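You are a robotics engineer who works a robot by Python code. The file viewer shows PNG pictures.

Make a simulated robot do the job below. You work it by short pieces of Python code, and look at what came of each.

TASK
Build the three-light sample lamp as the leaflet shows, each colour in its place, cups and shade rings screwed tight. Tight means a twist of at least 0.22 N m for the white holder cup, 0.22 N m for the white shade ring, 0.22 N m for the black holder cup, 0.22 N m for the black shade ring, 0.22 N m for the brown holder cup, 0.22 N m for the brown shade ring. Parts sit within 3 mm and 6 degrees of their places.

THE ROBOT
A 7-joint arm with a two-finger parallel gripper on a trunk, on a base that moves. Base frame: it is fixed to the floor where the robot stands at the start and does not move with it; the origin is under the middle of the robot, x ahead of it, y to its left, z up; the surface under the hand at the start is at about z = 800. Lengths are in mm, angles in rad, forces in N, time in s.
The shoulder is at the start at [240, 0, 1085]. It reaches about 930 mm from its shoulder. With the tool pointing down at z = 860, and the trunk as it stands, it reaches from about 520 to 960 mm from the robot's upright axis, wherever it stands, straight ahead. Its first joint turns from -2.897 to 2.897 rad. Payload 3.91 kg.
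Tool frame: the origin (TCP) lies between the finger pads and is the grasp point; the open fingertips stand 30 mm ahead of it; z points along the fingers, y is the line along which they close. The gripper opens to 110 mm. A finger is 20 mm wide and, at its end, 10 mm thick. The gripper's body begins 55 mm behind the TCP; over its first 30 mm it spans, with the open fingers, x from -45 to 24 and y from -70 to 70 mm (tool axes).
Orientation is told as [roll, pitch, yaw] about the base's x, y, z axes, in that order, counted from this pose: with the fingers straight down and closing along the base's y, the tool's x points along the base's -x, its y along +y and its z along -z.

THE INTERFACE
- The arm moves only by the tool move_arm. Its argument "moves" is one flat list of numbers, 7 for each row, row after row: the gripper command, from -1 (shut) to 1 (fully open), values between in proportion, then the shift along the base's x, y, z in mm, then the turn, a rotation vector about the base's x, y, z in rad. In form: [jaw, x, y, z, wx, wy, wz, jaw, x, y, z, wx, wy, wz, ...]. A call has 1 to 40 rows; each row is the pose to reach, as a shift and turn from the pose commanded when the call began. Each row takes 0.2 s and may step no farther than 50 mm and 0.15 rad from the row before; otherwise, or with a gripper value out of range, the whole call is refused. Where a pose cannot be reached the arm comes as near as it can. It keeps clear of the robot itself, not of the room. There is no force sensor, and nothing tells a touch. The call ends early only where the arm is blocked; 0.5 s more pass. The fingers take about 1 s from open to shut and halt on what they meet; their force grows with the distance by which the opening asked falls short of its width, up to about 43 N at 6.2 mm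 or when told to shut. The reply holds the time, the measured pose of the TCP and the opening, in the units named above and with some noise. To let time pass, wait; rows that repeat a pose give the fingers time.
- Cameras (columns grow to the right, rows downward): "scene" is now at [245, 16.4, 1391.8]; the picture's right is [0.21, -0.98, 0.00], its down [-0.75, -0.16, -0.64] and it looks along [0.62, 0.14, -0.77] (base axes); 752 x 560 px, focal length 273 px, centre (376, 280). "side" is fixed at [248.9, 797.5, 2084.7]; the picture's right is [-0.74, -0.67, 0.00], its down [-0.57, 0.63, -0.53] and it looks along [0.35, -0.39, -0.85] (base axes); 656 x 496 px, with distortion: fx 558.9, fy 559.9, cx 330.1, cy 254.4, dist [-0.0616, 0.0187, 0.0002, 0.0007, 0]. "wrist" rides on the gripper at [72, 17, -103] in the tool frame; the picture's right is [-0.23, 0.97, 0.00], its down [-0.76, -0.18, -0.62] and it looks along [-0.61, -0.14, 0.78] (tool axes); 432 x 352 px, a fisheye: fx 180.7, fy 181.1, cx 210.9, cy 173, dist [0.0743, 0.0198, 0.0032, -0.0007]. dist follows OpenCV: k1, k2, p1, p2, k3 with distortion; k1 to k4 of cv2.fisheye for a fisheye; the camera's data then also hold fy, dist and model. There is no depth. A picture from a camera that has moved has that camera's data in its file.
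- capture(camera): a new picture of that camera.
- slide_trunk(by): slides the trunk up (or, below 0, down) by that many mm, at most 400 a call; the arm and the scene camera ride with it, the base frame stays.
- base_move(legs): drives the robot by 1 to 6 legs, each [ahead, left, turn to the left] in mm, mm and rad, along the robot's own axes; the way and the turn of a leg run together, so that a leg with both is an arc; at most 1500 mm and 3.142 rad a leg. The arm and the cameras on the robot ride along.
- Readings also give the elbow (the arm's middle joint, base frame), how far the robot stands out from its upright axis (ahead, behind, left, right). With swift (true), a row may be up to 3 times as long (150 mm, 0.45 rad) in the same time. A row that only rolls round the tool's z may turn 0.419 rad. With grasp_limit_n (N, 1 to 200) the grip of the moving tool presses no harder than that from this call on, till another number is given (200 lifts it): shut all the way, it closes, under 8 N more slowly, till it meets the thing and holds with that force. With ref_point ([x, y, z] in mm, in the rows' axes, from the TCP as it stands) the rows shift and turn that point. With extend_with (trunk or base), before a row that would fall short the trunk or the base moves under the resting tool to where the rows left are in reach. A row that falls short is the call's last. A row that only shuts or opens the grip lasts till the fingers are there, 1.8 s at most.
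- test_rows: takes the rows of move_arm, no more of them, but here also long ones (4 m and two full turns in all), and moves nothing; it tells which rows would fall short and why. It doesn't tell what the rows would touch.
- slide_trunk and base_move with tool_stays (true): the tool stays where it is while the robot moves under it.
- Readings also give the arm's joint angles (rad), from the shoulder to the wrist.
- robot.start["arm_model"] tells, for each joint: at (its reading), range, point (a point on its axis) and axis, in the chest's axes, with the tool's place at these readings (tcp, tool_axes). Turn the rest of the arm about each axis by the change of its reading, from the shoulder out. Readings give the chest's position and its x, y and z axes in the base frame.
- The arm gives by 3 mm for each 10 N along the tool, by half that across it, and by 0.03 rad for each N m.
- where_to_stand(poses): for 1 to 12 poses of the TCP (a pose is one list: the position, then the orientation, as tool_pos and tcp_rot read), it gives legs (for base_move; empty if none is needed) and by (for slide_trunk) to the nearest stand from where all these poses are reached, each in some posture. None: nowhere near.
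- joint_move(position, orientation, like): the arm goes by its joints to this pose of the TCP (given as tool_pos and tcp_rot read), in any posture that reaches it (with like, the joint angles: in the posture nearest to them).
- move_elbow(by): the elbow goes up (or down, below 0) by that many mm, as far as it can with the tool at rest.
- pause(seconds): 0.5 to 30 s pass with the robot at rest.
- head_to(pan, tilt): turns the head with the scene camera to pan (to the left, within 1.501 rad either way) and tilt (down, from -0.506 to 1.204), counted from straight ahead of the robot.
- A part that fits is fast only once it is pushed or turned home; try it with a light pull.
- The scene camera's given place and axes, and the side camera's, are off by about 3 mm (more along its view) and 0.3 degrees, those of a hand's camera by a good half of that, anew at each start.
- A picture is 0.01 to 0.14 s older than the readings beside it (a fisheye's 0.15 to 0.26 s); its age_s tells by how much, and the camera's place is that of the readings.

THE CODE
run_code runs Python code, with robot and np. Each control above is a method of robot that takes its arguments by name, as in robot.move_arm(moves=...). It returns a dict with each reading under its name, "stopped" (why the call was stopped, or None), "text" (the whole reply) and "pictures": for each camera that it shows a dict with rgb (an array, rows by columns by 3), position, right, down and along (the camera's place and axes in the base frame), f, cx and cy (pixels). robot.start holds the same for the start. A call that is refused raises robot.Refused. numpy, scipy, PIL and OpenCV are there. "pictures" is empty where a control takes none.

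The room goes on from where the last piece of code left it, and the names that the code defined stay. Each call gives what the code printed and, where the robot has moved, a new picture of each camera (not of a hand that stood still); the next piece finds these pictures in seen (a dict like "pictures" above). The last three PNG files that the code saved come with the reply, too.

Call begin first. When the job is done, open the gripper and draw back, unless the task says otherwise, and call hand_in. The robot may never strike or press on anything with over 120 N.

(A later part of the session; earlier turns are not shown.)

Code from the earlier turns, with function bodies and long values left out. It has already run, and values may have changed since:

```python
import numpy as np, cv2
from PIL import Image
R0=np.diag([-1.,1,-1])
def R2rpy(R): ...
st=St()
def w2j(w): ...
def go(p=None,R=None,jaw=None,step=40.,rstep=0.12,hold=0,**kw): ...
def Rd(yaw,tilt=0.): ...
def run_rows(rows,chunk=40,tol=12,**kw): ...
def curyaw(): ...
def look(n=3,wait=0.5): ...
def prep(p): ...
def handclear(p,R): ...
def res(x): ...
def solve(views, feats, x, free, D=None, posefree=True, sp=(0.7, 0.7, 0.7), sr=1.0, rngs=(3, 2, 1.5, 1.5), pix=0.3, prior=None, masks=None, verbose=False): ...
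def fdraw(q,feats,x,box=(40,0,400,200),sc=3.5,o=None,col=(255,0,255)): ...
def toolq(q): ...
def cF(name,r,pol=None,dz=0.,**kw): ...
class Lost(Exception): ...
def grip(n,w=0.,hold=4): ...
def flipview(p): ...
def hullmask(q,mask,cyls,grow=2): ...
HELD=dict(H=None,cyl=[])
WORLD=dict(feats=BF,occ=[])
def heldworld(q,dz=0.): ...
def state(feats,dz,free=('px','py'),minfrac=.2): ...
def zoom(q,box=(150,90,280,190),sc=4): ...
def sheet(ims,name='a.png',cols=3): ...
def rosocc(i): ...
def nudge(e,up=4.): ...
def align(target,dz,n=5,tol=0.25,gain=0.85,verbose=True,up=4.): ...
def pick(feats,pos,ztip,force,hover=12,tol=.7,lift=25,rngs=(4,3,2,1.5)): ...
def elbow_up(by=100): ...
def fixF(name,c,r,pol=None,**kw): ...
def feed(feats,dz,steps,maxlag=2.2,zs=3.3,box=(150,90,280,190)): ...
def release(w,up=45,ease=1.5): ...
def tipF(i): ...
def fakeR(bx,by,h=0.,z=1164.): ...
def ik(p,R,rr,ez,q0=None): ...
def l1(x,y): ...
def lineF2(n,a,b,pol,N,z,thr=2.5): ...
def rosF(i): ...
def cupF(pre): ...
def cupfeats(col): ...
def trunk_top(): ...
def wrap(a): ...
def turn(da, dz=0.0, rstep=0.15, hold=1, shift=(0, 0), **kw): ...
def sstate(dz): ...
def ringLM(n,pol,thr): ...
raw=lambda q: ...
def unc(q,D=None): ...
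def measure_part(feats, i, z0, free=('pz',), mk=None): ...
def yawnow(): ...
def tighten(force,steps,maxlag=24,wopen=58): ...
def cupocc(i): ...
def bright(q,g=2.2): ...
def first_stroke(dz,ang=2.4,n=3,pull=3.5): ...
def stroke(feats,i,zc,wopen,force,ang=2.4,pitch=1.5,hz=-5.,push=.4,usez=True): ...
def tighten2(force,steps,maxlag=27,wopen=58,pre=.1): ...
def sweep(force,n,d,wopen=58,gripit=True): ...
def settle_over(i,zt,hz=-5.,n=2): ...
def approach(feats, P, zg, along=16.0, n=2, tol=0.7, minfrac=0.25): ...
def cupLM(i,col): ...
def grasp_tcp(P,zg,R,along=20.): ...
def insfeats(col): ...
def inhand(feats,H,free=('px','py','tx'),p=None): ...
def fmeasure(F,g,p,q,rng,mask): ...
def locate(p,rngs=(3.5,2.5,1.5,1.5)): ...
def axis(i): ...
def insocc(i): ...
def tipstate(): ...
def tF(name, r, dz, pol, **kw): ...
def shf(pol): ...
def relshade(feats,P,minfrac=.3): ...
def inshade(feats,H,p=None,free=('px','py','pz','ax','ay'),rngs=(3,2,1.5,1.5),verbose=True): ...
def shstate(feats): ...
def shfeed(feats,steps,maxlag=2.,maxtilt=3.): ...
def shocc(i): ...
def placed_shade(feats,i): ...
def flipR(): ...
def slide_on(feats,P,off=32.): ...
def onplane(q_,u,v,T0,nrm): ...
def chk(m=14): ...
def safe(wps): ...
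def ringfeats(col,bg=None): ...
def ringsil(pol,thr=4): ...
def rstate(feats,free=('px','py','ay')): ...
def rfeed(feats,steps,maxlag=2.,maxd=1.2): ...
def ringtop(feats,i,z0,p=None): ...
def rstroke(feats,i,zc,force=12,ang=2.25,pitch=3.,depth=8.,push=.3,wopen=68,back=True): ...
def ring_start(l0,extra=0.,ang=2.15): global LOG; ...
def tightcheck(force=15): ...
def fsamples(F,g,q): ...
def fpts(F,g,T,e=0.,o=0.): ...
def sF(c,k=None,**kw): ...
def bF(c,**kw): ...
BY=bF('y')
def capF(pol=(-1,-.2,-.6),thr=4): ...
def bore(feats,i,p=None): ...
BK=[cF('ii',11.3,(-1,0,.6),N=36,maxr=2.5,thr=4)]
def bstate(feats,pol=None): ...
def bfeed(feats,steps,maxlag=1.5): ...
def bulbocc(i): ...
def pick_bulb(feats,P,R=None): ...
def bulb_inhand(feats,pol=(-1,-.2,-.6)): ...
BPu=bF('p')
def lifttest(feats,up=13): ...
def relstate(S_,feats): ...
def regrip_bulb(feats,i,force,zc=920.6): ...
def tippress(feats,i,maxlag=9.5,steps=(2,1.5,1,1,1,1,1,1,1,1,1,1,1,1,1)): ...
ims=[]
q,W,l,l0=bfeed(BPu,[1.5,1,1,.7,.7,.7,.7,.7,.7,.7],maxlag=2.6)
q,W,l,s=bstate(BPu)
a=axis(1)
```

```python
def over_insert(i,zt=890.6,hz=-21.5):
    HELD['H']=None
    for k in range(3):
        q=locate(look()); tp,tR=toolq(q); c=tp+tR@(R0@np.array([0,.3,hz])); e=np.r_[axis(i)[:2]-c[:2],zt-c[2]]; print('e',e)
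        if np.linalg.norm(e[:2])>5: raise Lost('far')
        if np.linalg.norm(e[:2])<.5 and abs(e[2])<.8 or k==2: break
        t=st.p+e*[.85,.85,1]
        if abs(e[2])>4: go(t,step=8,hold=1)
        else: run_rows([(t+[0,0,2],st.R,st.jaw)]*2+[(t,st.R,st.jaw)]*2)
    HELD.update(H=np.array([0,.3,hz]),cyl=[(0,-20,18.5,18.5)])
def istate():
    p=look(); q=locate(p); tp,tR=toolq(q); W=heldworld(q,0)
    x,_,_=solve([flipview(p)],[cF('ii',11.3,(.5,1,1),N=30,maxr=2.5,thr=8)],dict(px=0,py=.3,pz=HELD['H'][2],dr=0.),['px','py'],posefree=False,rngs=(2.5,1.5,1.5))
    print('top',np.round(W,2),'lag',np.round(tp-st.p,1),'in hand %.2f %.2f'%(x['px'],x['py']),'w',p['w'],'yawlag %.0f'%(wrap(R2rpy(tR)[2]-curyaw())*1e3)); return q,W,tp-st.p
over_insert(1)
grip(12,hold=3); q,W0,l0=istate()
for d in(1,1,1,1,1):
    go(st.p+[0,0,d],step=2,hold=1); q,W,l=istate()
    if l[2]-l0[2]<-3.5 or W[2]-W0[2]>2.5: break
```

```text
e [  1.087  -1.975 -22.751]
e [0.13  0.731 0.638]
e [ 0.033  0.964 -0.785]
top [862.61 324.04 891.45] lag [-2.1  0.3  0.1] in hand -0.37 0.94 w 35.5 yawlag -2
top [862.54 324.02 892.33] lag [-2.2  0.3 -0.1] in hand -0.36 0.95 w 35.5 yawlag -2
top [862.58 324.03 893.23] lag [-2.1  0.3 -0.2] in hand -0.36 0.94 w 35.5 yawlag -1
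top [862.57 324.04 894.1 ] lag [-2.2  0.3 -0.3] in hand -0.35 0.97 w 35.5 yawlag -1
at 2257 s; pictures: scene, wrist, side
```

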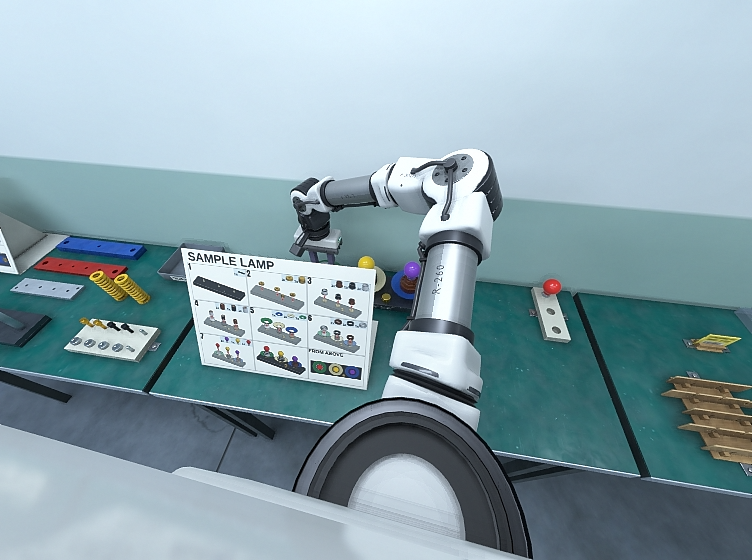

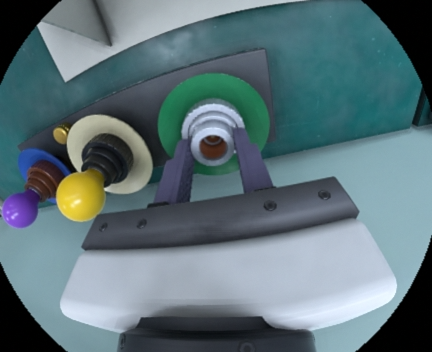

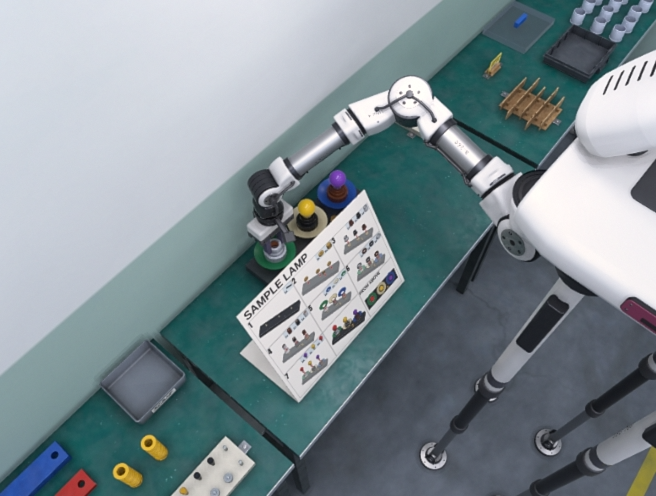

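```python
grip(40,hold=3)
go(st.p+[0,0,-3],step=2,hold=1); q,Ws,ls=istate(); zc=st.p[2]
for push in(7.5,10.5,13.5):
    go([st.p[0],st.p[1],zc-push/2],step=2,hold=1,tol=20); q,W,l=istate()
    go([st.p[0],st.p[1],zc-push],step=2,hold=2,tol=20); q,W,l=istate(); zb=W[2]
    go([st.p[0],st.p[1],zc],step=3,hold=1,tol=20); q,W,l=istate(); z1=W[2]
    go([st.p[0],st.p[1],zc+1.5],step=1,hold=1); q,W,l=istate()
    go([st.p[0],st.p[1],zc+3],step=1,hold=1); q,W,l=istate(); print('push',push,'rose',W[2]-z1)
    go([st.p[0],st.p[1],zc],step=2,hold=1)
    if W[2]-z1<.8: print('holds'); break
```

```text
top [862.55 323.86 891.62] lag [-2.2  0.1  0.2] in hand -0.41 0.95 w 34.6 yawlag -1
top [862.43 324.71 891.46] lag [-2.3  1.   3.8] in hand -0.39 0.94 w 34.6 yawlag -2
top [862.42 324.67 891.45] lag [-2.3  1.   7.6] in hand -0.43 0.89 w 34.6 yawlag -2
top [862.43 324.68 891.45] lag [-2.3  1.   0.1] in hand -0.36 0.94 w 34.6 yawlag -2
top [862.42 324.67 891.46] lag [-2.3  1.  -1.4] in hand -0.35 0.91 w 34.6 yawlag -2
top [862.45 324.7  891.49] lag [-2.3  1.  -2.9] in hand -0.37 0.95 w 34.6 yawlag -2
push 7.5 rose 0.0334626350572762
holds
at 2266 s; pictures: scene, wrist, side
```

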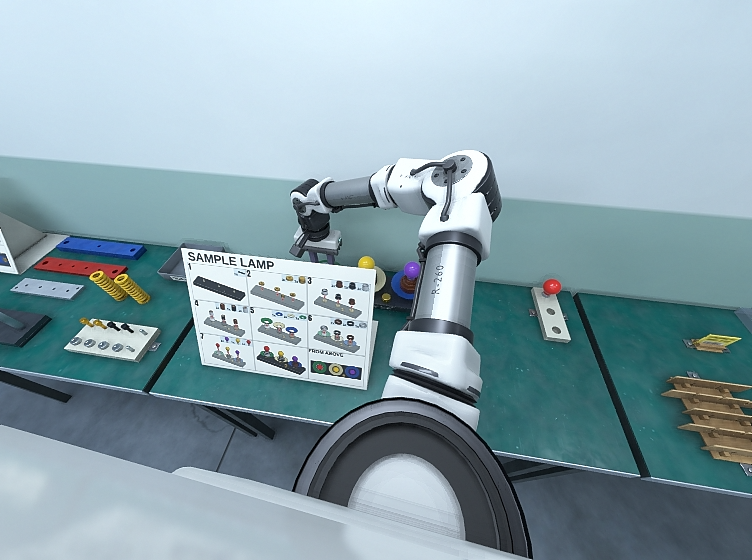

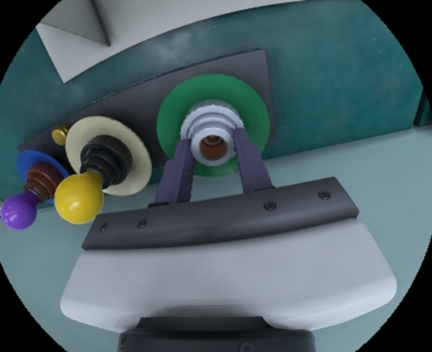

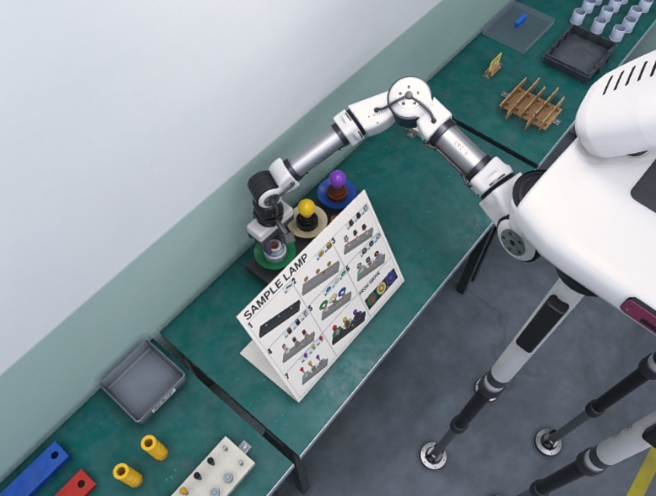

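```python
run_rows([(st.p,st.R,w2j(56))]*3,grasp_limit_n=14); HELD['H']=None
go(st.p+[0,0,30],step=10); go([864,322,1002],step=20); a=axis(2); go([a[0]+1.5,a[1],1002],jaw=w2j(60),step=25,hold=1); chk()
go([a[0]+1.5,a[1],937],step=12,hold=1)
HELD['cyl']=[(-8,8,24,24),(0,-56,22,12),(8,22,22,10)]
l0=regrip_bulb(BY,2,16); zc=st.p[2]
q,W,l,s=bstate(BY)
for d in(2,1.5,1.5,1.5):
    go(st.p+[0,0,-d],step=2,hold=1); q,W,l,s=bstate(BY)
    if s>1.5: break
go([st.p[0],st.p[1],zc],step=2,hold=1); q,W,l,s=bstate(BY); z1=W[2]
for d in(.7,.7,.7,.7):
    go(st.p+[0,0,d],step=2,hold=1); q,W,l,s=bstate(BY)
    if W[2]-z1>1.2: break
```

```text
{'upper': 236, 'fore': 121, 'hand': (42, 31), 'elbwall': 232}
e [ 1.144 -0.362 -1.474]
e [-0.161 -1.66   0.066]
e [-0.628  0.436 -0.234]
{'px': np.float64(-0.7708257118030025), 'py': np.float64(0.153893676901463), 'pz': np.float64(-15.50256752772479), 'R': 22.0} {'y': (27, 0.09)} 42.9
globe [866.35 199.19 920.72] lag [-1.7  1.1  0.6] slip z -0.0 w 42.9 yaw 0.00 lag -2 {'y': (27, 0.08)}
globe [866.4  199.06 920.68] lag [-1.6  0.9  2.6] slip z 0.0 w 42.9 yaw 0.00 lag -1 {'y': (27, 0.11)}
globe [866.33 199.22 920.69] lag [-1.8  1.2  4.1] slip z -0.0 w 42.9 yaw 0.00 lag -2 {'y': (27, 0.11)}
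globe [866.4  199.26 920.49] lag [-1.7  1.2  5.4] slip z 0.0 w 42.9 yaw 0.00 lag -1 {'y': (27, 0.12)}
globe [866.36 199.85 920.28] lag [-1.7  1.7  6.7] slip z 0.1 w 42.9 yaw 0.00 lag -2 {'y': (27, 0.11)}
globe [866.18 199.22 921.03] lag [-1.8  1.1  0.9] slip z 0.2 w 42.9 yaw 0.00 lag -1 {'y': (27, 0.09)}
globe [866.46 199.11 921.45] lag [-1.6  1.   0.7] slip z 0.2 w 42.9 yaw 0.00 lag -2 {'y': (27, 0.11)}
globe [866.06 198.93 922.16] lag [-2.   0.7  0.7] slip z 0.2 w 42.9 yaw 0.00 lag -3 {'y': (27, 0.09)}
globe [866.4  198.53 922.85] lag [-1.6  0.3  0.7] slip z 0.2 w 42.9 yaw 0.00 lag -3 {'y': (27, 0.07)}
at 2290 s; pictures: scene, wrist, side
```

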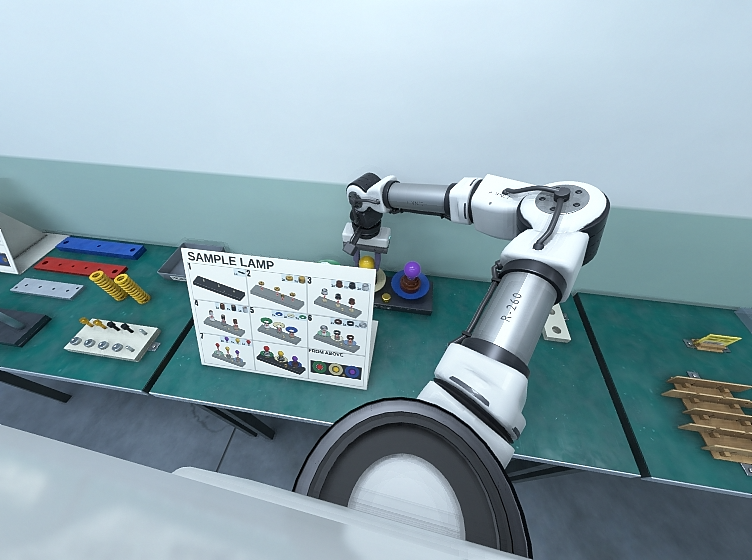

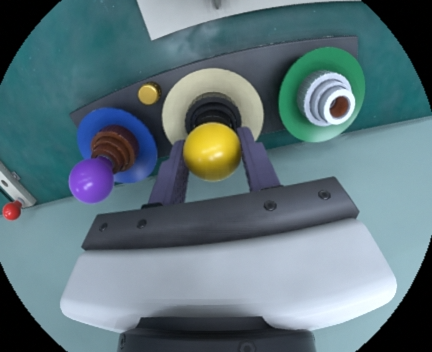

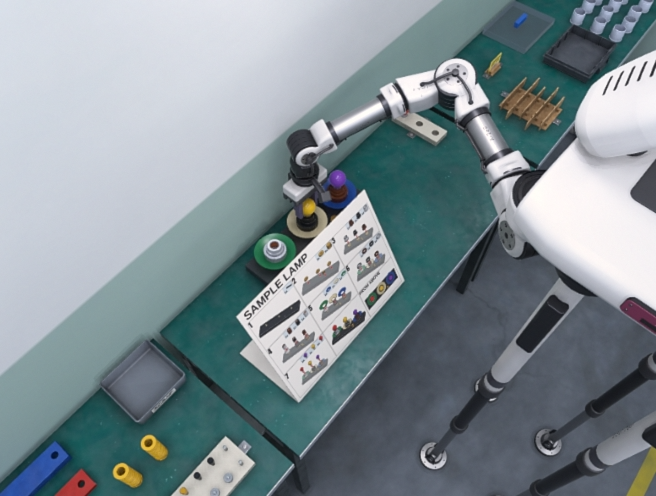

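```python
go([st.p[0],st.p[1],zc],step=2,hold=1)
go(st.p+[2.2,0,0],step=1,hold=1); q,W,l,s=bstate(BY); ims=[zoom(bright(q,1.6),(170,85,255,150),6)]
for d in(1.5,1.5,1.5,1.5,2):
    go(st.p+[0,0,d],step=2,hold=1); q,W,l,s=bstate(BY); ims.append(zoom(bright(q,1.6),(170,85,255,150),6))
    if l[2]<-4.5 or s<-1.5: break
sheet(ims)
```

```text
globe [868.29 198.8  920.41] lag [-1.9  0.6  0.3] slip z 0.1 w 42.9 yaw 0.00 lag -3 {'y': (27, 0.12)}
globe [868.44 198.82 921.78] lag [-1.7  0.6  0.2] slip z 0.1 w 42.9 yaw 0.00 lag -3 {'y': (27, 0.11)}
globe [868.28 198.77 923.37] lag [-1.9  0.6  0.3] slip z 0.1 w 42.9 yaw 0.00 lag -3 {'y': (27, 0.12)}
globe [868.63 198.83 924.74] lag [-1.6  0.7  0.2] slip z 0.0 w 42.9 yaw 0.00 lag 1 {'y': (27, 0.14)}
globe [868.77 198.63 925.65] lag [-1.4  0.5 -0.4] slip z 0.1 w 42.9 yaw 0.00 lag -1 {'y': (27, 0.11)}
globe [868.5  199.51 928.38] lag [-1.7  1.4  0.3] slip z 0.0 w 42.9 yaw 0.00 lag -1 {'y': (27, 0.15)}
at 2300 s; pictures: scene, wrist, side, a.png
```

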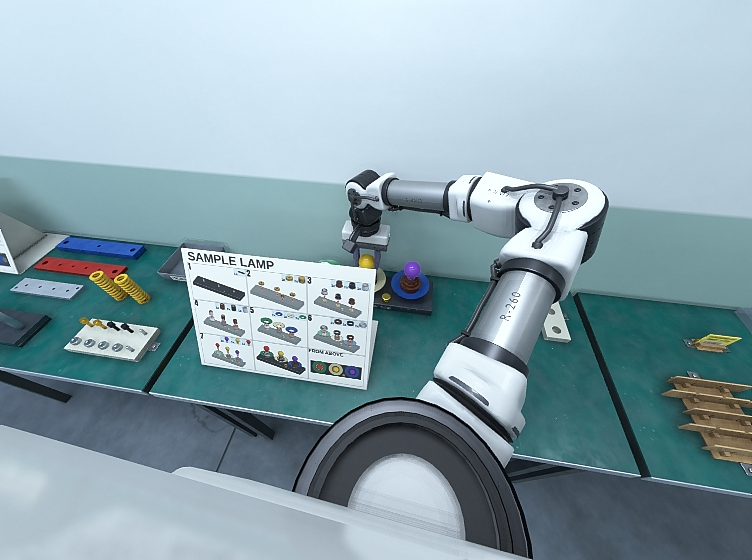

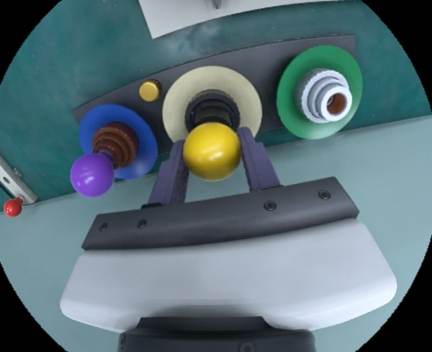

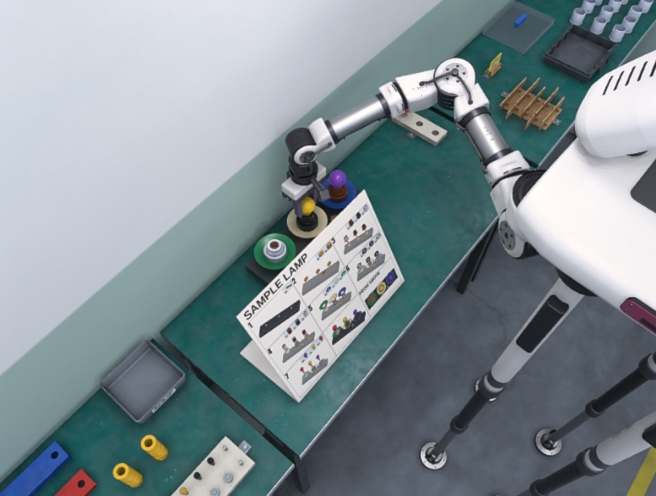

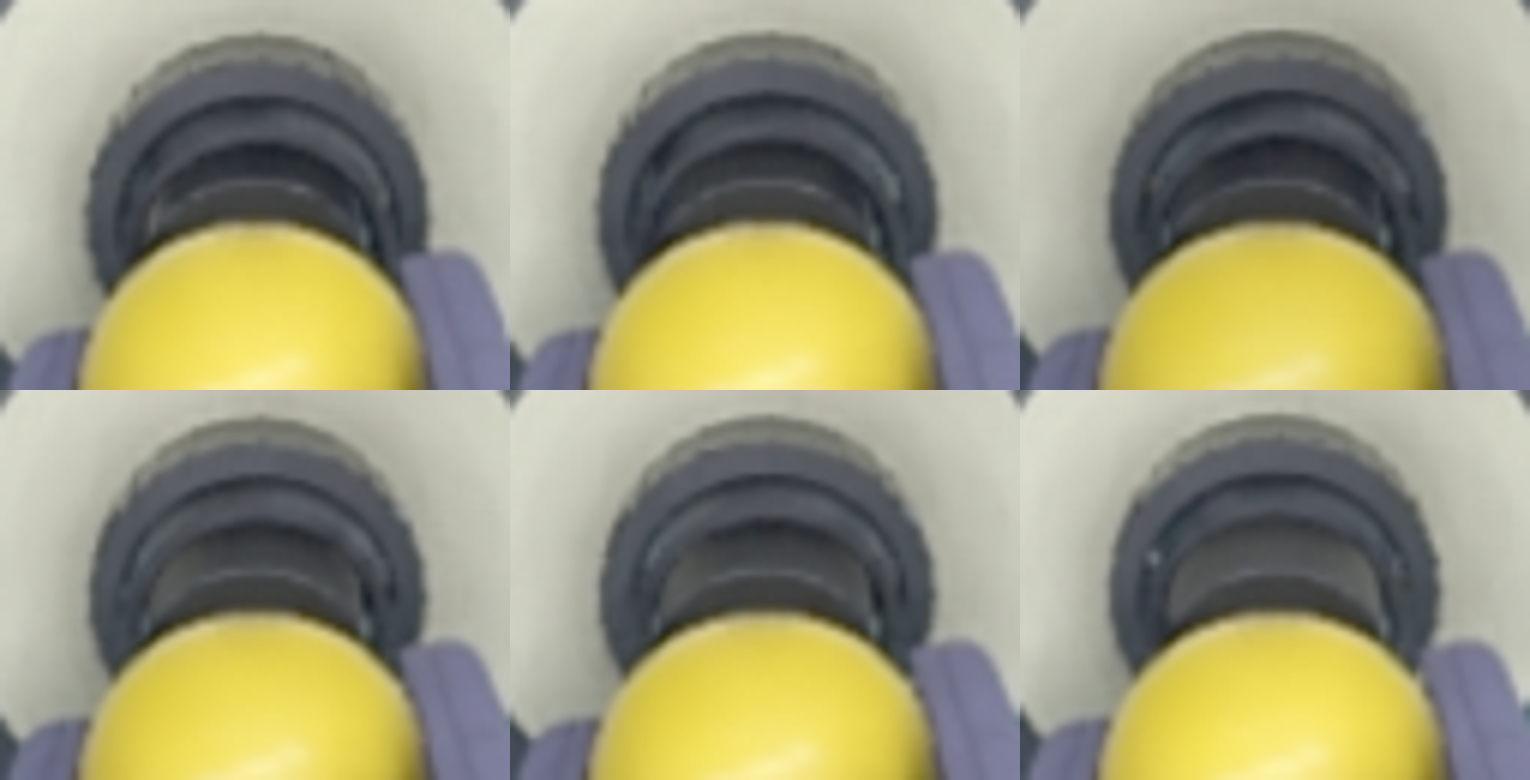

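```python
go([st.p[0],st.p[1],zc],step=2,hold=1); q,W,lx,s=bstate(BY)
for d in(1,1,1,1,1,.8):
    go(st.p+[d,0,0],step=1,hold=1); q,W,l,s=bstate(BY)
    if l[0]-lx[0]<-1.3: break
Image.fromarray(zoom(bright(q,1.6),(160,80,265,190),7)).save('a.png')
```

```text
globe [868.05 198.7  920.52] lag [-2.1  0.5  0.4] slip z 0.1 w 42.9 yaw 0.00 lag -0 {'y': (27, 0.13)}
globe [868.61 198.63 920.72] lag [-2.6  0.5  0.6] slip z -0.0 w 42.9 yaw 0.00 lag -1 {'y': (27, 0.15)}
globe [869.37 198.71 920.79] lag [-2.8  0.6  0.7] slip z -0.1 w 42.9 yaw 0.00 lag -0 {'y': (27, 0.08)}
globe [869.69 199.02 921.03] lag [-3.5  0.9  0.9] slip z -0.1 w 42.9 yaw 0.00 lag 1 {'y': (27, 0.12)}
at 2306 s; pictures: scene, wrist, side, a.png
```

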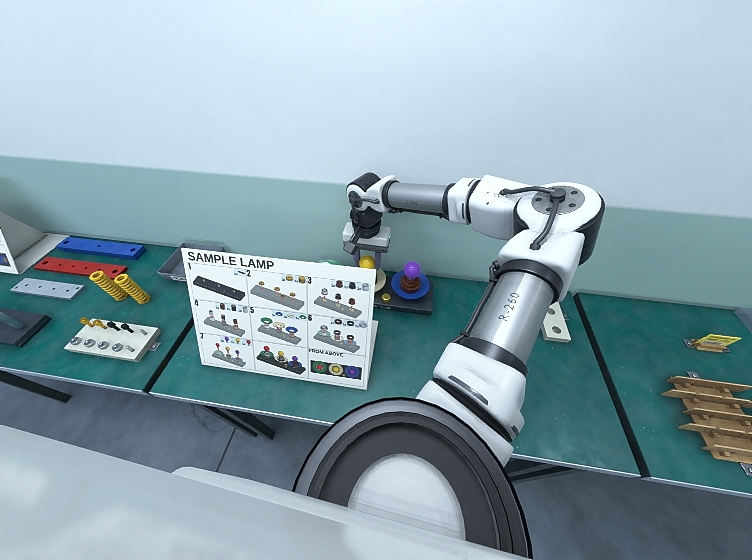

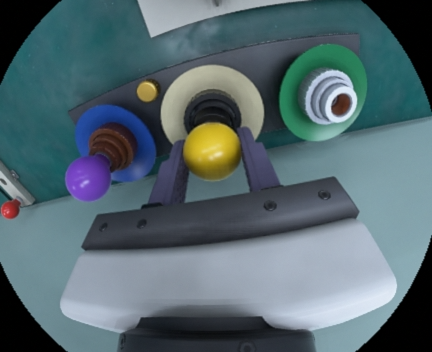

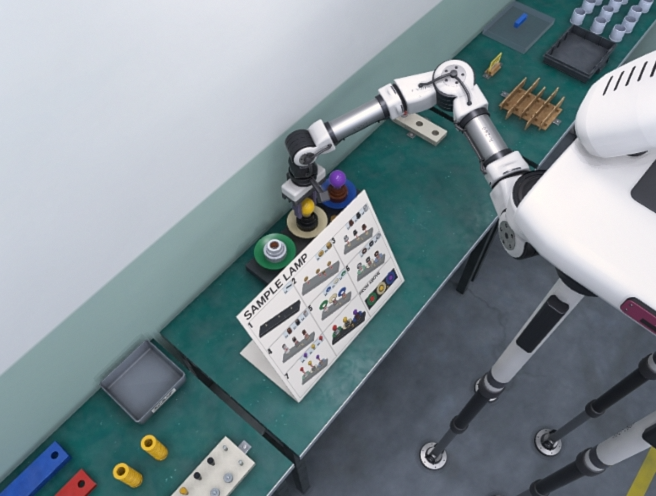

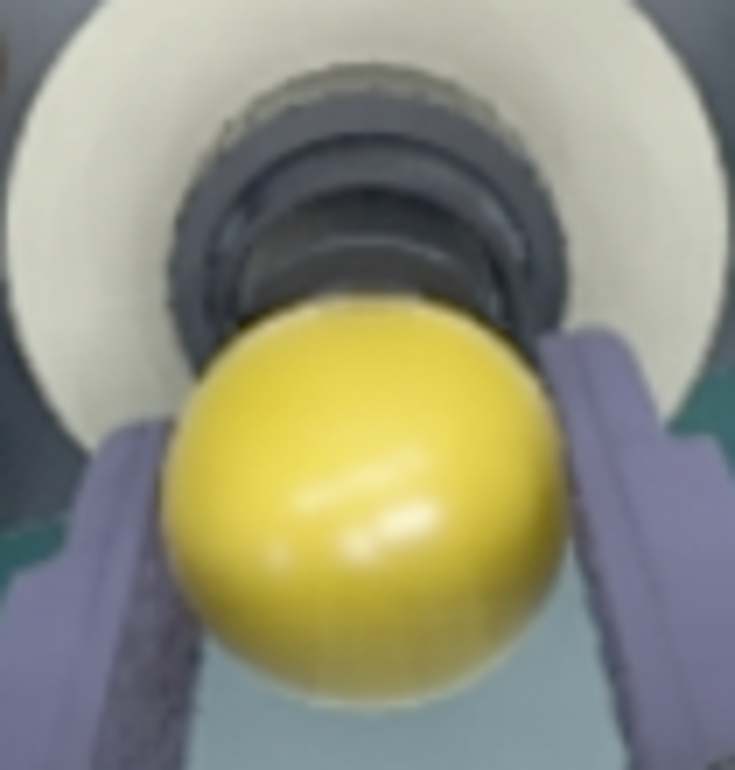

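```python
ims=[]
for d in(1,1,1,1,1.5,2):
    go(st.p+[0,0,d],step=2,hold=1); q,W,l,s=bstate(BY); ims.append(zoom(bright(q,1.6),(170,85,255,150),6))
    if l[2]<-4.5 or s<-1.5: break
sheet(ims)
```

```text
globe [870.24 198.92 921.16] lag [-3.   0.8  0.1] slip z -0.1 w 42.9 yaw 0.00 lag 2 {'y': (27, 0.11)}
globe [870.45 199.1  921.56] lag [-2.8  1.  -0.5] slip z -0.2 w 42.9 yaw 0.00 lag 2 {'y': (27, 0.08)}
globe [870.46 198.69 922.87] lag [-2.7  0.5 -0.2] slip z -0.1 w 42.9 yaw 0.00 lag 3 {'y': (27, 0.1)}
globe [870.89 198.99 923.59] lag [-2.3  0.9 -0.5] slip z -0.2 w 42.9 yaw 0.00 lag 2 {'y': (27, 0.12)}
globe [871.36 199.09 924.64] lag [-1.8  1.  -1. ] slip z -0.3 w 42.9 yaw 0.00 lag 3 {'y': (27, 0.14)}
globe [871.32 198.54 927.3 ] lag [-1.9  0.4 -0.3] slip z -0.3 w 42.9 yaw 0.00 lag 2 {'y': (27, 0.1)}
at 2313 s; pictures: scene, wrist, side, a.png
```

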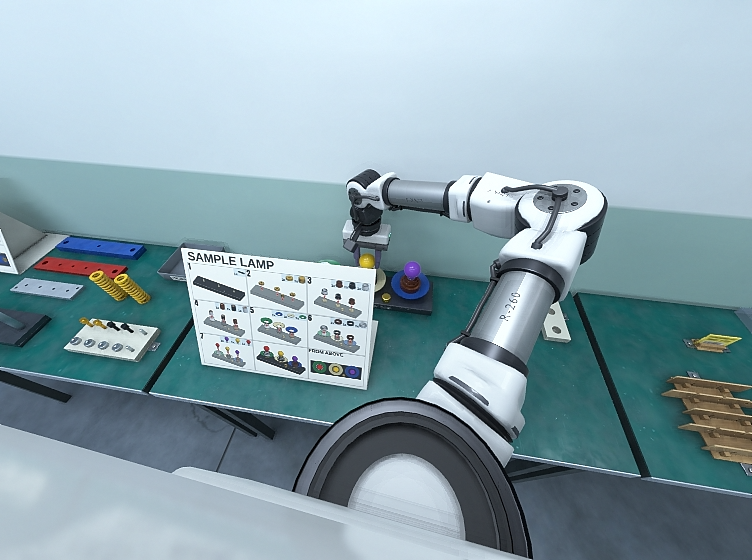

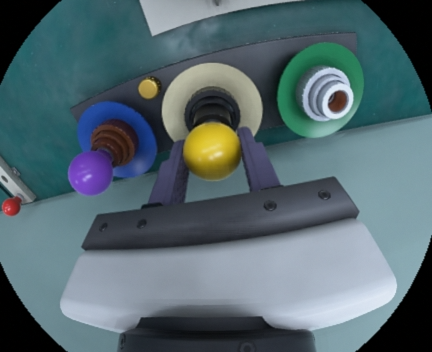

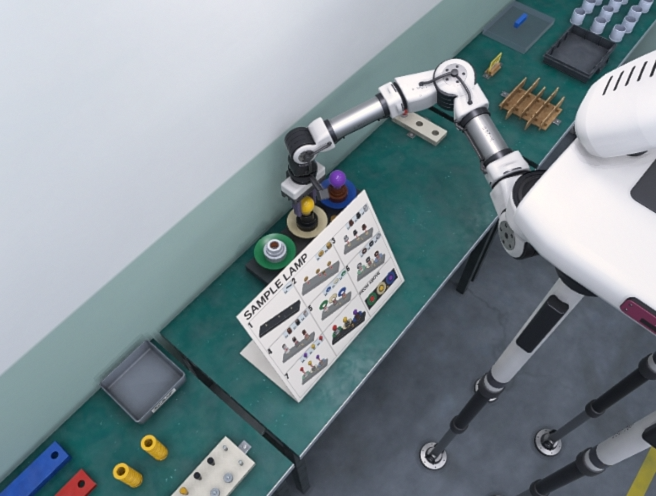

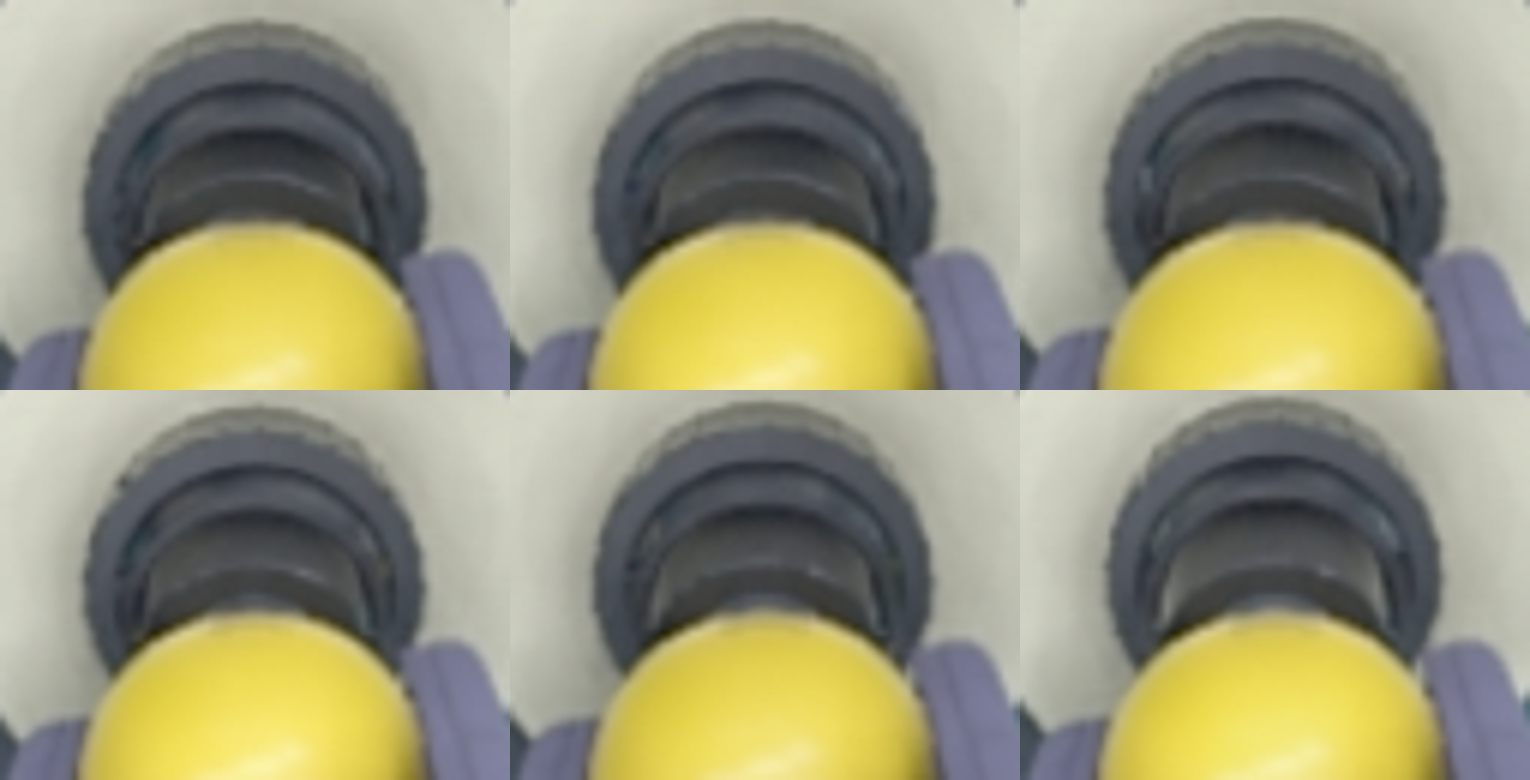

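```python
ims=[]
go(st.p+[-4.8,.8,0],step=1.5,hold=1); q,W,l,s=bstate(BY); ims.append(zoom(bright(q,1.6),(170,85,255,150),8))
go(st.p+[0,0,4],step=2,hold=1); q,W,l,s=bstate(BY); ims.append(zoom(bright(q,1.6),(170,85,255,150),8))
sheet(ims)
```

```text
globe [866.56 199.77 928.35] lag [-1.9  0.9  0.8] slip z 0.1 w 42.9 yaw 0.00 lag 1 {'y': (27, 0.12)}
globe [866.78 198.92 932.59] lag [-1.7  0.   1. ] slip z 0.1 w 42.9 yaw 0.00 lag 1 {'y': (27, 0.12)}
at 2317 s; pictures: scene, wrist, side, a.png
```

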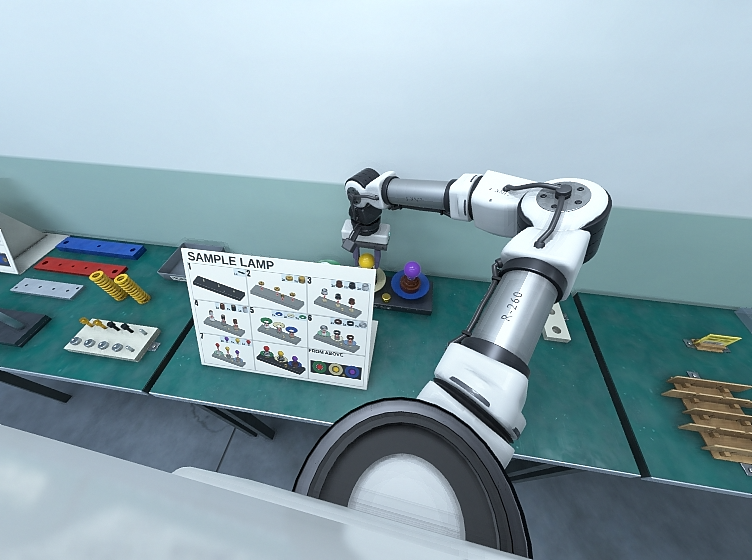

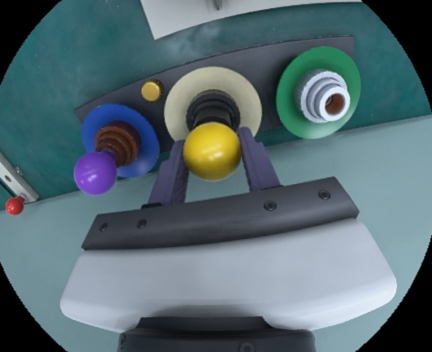

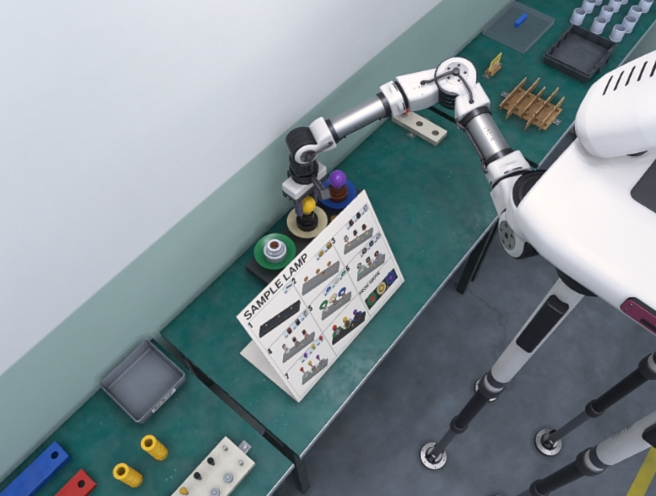

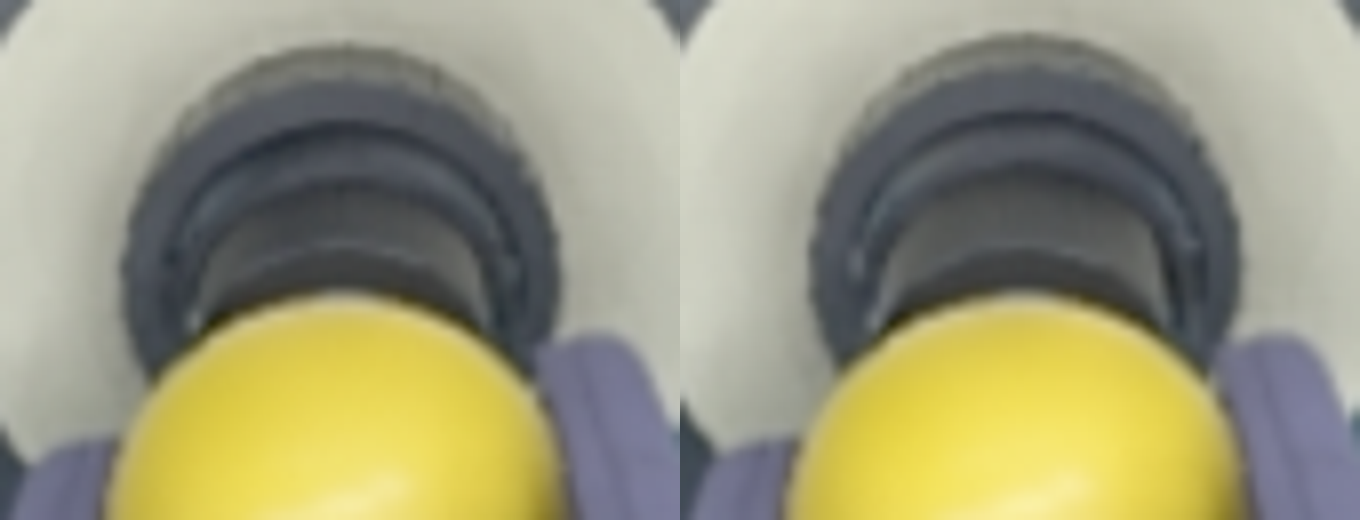

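```python
grip(20,hold=2)
go([st.p[0],st.p[1],zc+3],step=2,hold=1); q,W,lx,s=bstate(BY)
go(st.p+[4.5,0,0],step=1,hold=1); q,W,l,s=bstate(BY); ims=[]
for k in range(5):
    if l[0]-lx[0]<-2.2: break
    go(st.p+[1,0,0],step=1,hold=1); q,W,l,s=bstate(BY)
print('pull')
for k in range(5):
    dx=np.clip(l[0]-lx[0]+2.5,0,1.)
    go(st.p+[dx,0,1.],step=2,hold=1); q,W,l,s=bstate(BY); ims.append(zoom(bright(q,1.6),(170,85,255,150),6))
    if l[2]<-4 or abs(s)>2 or W[0]>876: break
go([st.p[0]-(W[0]-866.5)+(l[0]-lx[0]),st.p[1],st.p[2]],step=1.5,hold=1); q,W,l,s=bstate(BY)
go(st.p+[0,0,4],step=2,hold=1); q,W,l,s=bstate(BY); ims.append(zoom(bright(q,1.6),(170,85,255,150),6))
sheet(ims[-6:])
```

```text
globe [867.12 199.39 923.45] lag [-1.3  0.5  0.4] slip z 0.1 w 42.5 yaw 0.00 lag 1 {'y': (27, 0.14)}
globe [870.67 199.24 923.25] lag [-2.2  0.3  0.2] slip z -0.2 w 42.5 yaw 0.00 lag 2 {'y': (27, 0.15)}
globe [870.99 199.27 923.47] lag [-2.9  0.4  0.4] slip z -0.2 w 42.5 yaw 0.00 lag 2 {'y': (27, 0.14)}
globe [871.44 199.39 923.43] lag [-3.4  0.5  0.3] slip z -0.3 w 42.5 yaw 0.00 lag 3 {'y': (27, 0.1)}
globe [871.79 199.4  923.52] lag [-4.1  0.6  0.4] slip z -0.4 w 42.5 yaw 0.00 lag 4 {'y': (27, 0.13)}
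pull
globe [871.82 199.39 923.74] lag [-4.1  0.5 -0.4] slip z -0.3 w 42.5 yaw 0.00 lag 4 {'y': (27, 0.1)}
globe [871.93 199.15 923.81] lag [-3.9  0.3 -1.3] slip z -0.3 w 42.5 yaw 0.00 lag 4 {'y': (27, 0.13)}
globe [872.01 199.15 924.  ] lag [-3.9  0.3 -2.1] slip z -0.3 w 42.5 yaw 0.00 lag 3 {'y': (27, 0.11)}
globe [871.93 199.1  924.27] lag [-3.9  0.2 -2.8] slip z -0.3 w 42.5 yaw 0.00 lag 3 {'y': (27, 0.1)}
globe [873.69 199.14 928.32] lag [-2.2  0.2  0.2] slip z -0.5 w 42.5 yaw 0.00 lag 0 {'y': (27, 0.2)}
globe [865.88 200.04 928.68] lag [-2.   1.1  0.6] slip z -0.1 w 42.3 yaw 0.00 lag 1 {'y': (27, 0.1)}
globe [866.15 199.65 932.41] lag [-1.7  0.7  0.3] slip z -0.0 w 42.3 yaw 0.00 lag 1 {'y': (27, 0.11)}
at 2334 s; pictures: scene, wrist, side, a.png
```

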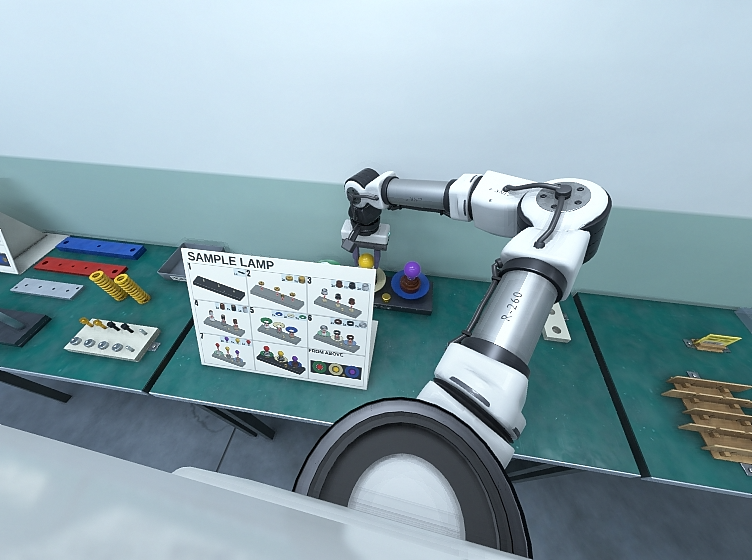

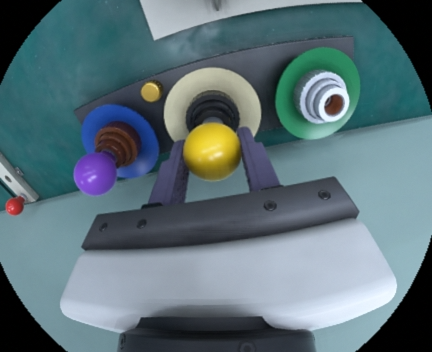

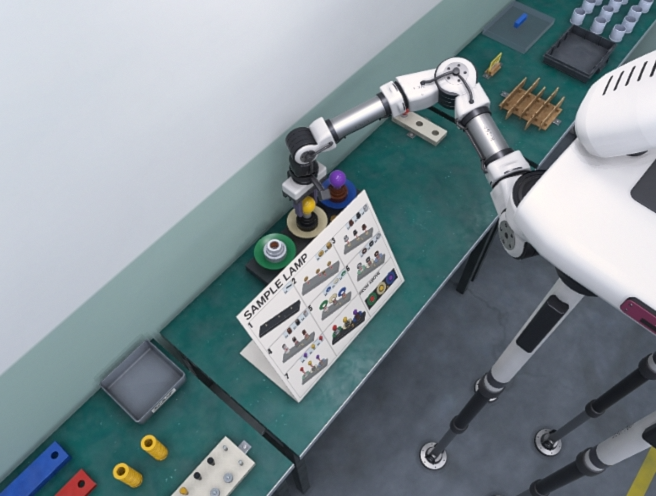

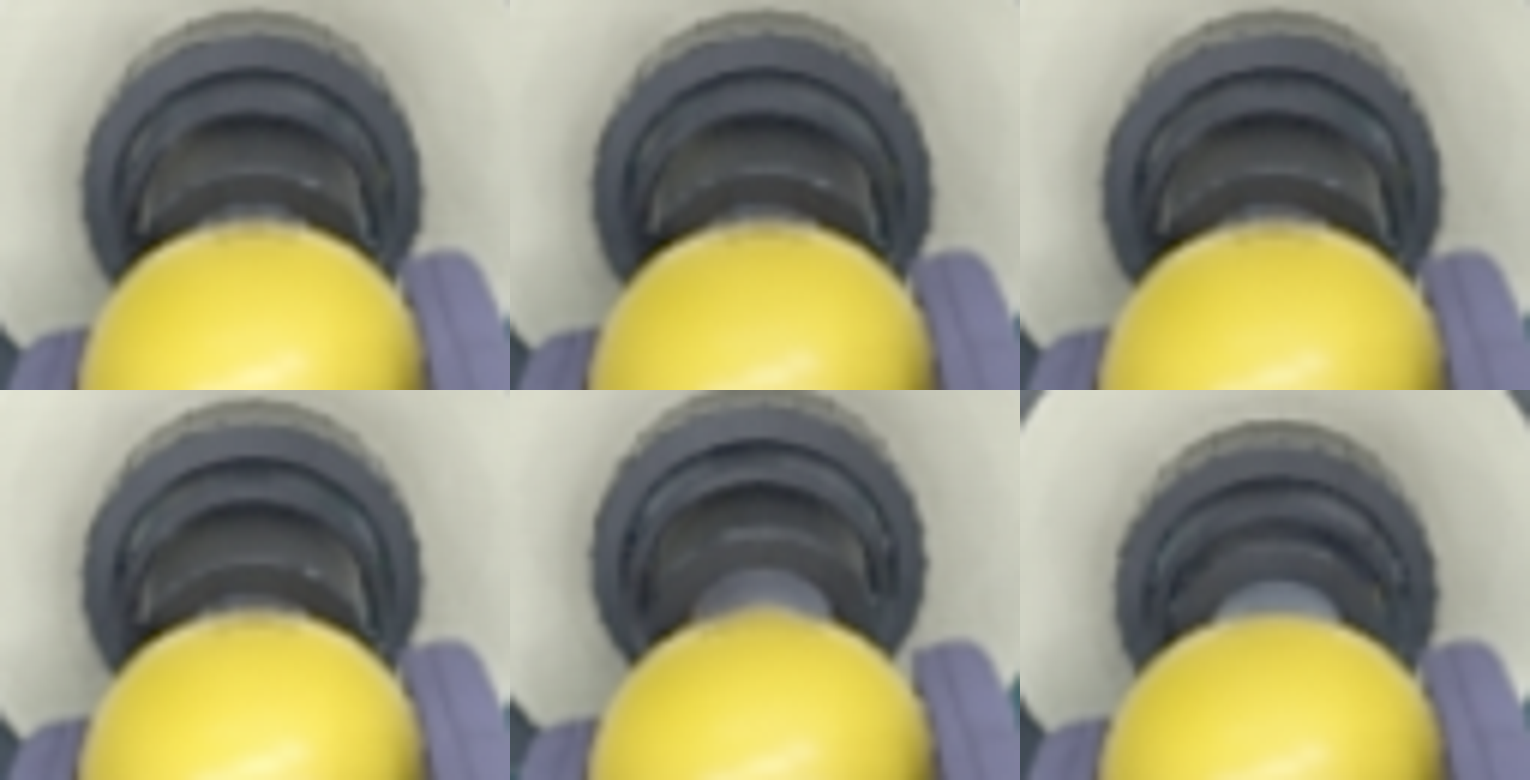

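```python
go(st.p+[0,0,14],step=3,hold=1); go(st.p+[0,0,70],step=12,hold=1); grip(10,hold=2)
WORLD['occ']=[insocc(3),insocc(2),insocc(1),shocc(1),shocc(2),shocc(3)]+bulbocc(3)
x,q=bore(BK,2); o1=fdraw(bright(q,1.4),BK,x,box=(160,70,265,170),sc=7); Image.fromarray(o1).save('b.png')
go([st.p[0],st.p[1],1040],step=15); go([865,20,1040],step=30); go([840,-150,1000],Rd(-.3),step=30,hold=1)
x,xc=bulb_inhand(BY)
```

```text
{'px': 864.75, 'py': 200.21, 'pz': 890.5, 'dr': 0.52} {'ii': (36, 0.14)} [0.123 0.118 0.086] axis [866.483 199.68 ]
{'px': np.float64(-1.1417108209768243), 'py': np.float64(0.14568911829366096), 'pz': np.float64(-14.935939587443732), 'R': 22.0} {'y': (27, 0.08)}
{'cx': np.float64(-2.082731420489166), 'cy': np.float64(0.7976054981862141), 'cz': np.float64(-64.03593958744374), 'cr': 10.7} {'cap': (20, 0.07)} [0.087 0.135]
at 2343 s; pictures: scene, wrist, side, b.png, a.png
```

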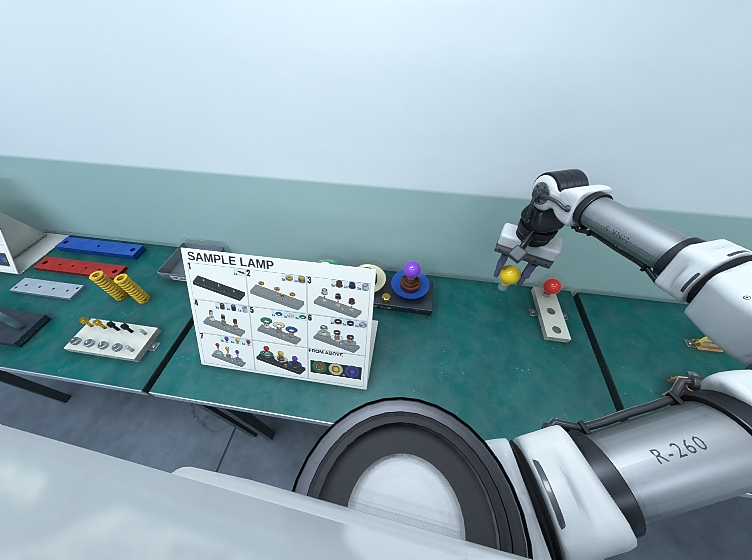

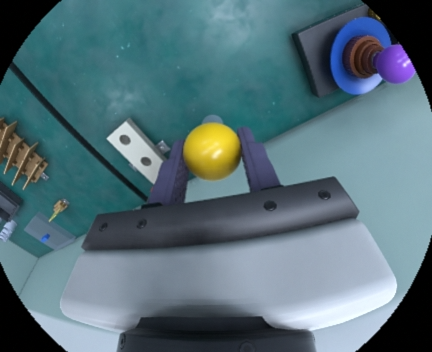

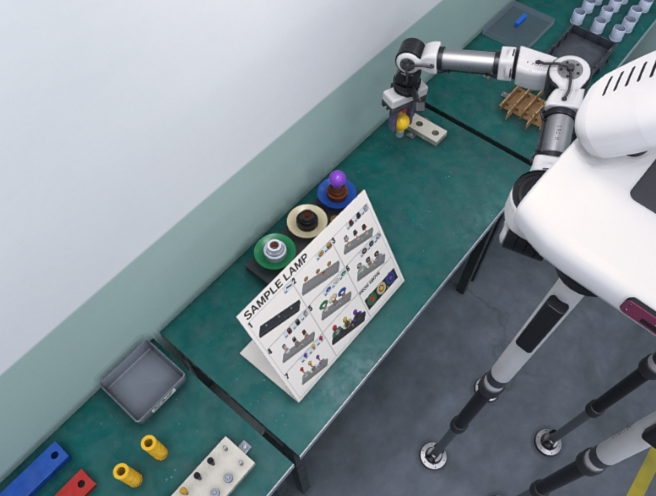

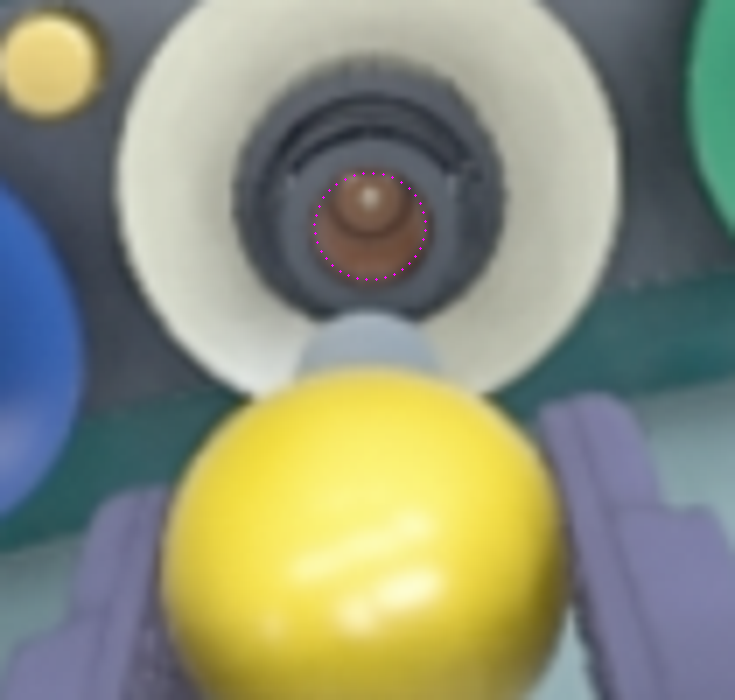

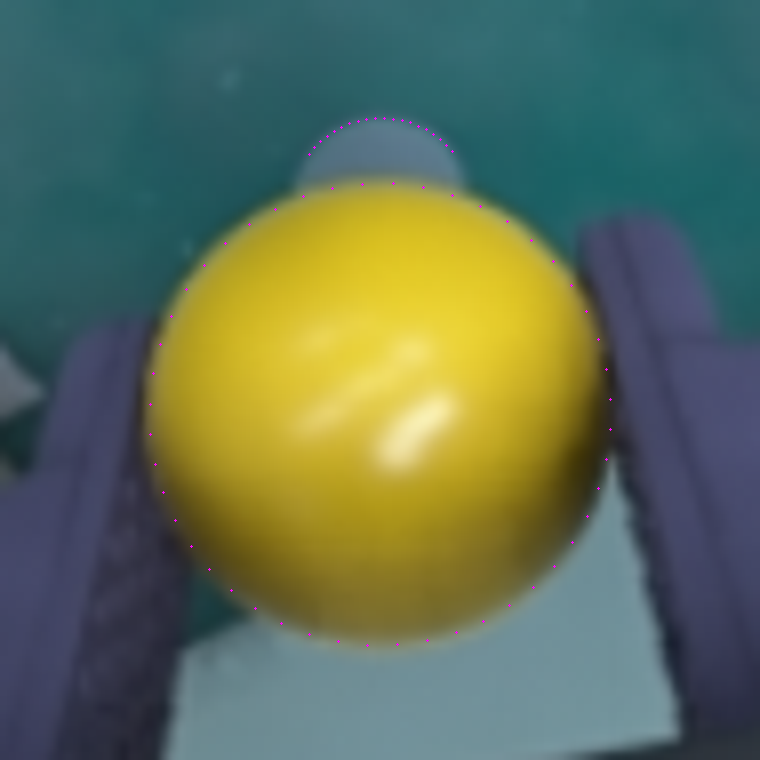

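```python
HELD.update(H=np.array([x['px'],x['py'],x['pz']])); CAP=np.array([xc['cx'],xc['cy'],xc['cz']])
wps=[([835,-300,925],Rd(-.5)),([825,-365,925],Rd(-1.4)),([790,-345,925],Rd(-2.4))]
print([handclear(np.array(p_),R_) for p_,R_ in wps])
safe([(np.array([830,-260,960.]),Rd(-.5),st.jaw)]+[(np.array(p_,float),R_,st.jaw) for p_,R_ in wps])
go([830,-260,960],Rd(-.5),step=25)
VH2=[]
for p_,R_ in wps:
    go(p_,R_,step=15,hold=1); VH2.append(look(4))
def hmask(v):
    H=HELD['H']; return hullmask(flipview(v),prep(v)['mask'],[(H[0],H[1],H[2]+a,H[2]+b,r0,r1) for a,b,r0,r1 in [(-8,8,23,23),(0,-50,20,13),(8,22,22,10)]],1)
hf2=[dict(kind='circle',name='h1',N=40,pol=(1,1,1),thr=10,f=lambda x:[x['px'],x['py'],x['pz'],x['r']]),dict(kind='circle',name='h2',N=40,pol=(1,1,1),thr=10,f=lambda x:[x['qx'],x['qy'],x['pz'],x['r']])]
xh,D,qs=solve(VH2,hf2,dict(px=820.4,py=-329.6,qx=880.3,qy=-327.35,pz=815,r=11.3),['px','py','qx','qy','pz','r'],rngs=(4,3,2,1.5),masks=[hmask(v) for v in VH2]); print(xh,solve.info,solve.sd[:6]); print(D.round(1))
sheet([fdraw(q_,hf2,xh,box=(110,30,310,200),sc=3) for q_ in qs])
```

```text
[(365, 73), (421, 85), (424, 92)]
every row is in reach
{'px': np.float64(819.3928360736377), 'py': np.float64(-330.14817231249305), 'qx': np.float64(879.0676095851046), 'qy': np.float64(-327.89333478214684), 'pz': np.float64(815.6810376832464), 'r': np.float64(11.183808185058513)} {'h1': (115, 0.07), 'h2': (80, 0.07)} [0.429 0.672 0.802 0.653 2.391 0.129]
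[[ 0.  -0.2  0.5 -0.2 -0.1 -0. ]
 [-0.1  0.6  0.   0.3 -0.  -0.4]
 [ 0.1 -0.4 -0.5 -0.1  0.   0.4]]
at 2351 s; pictures: scene, wrist, side, a.png
```

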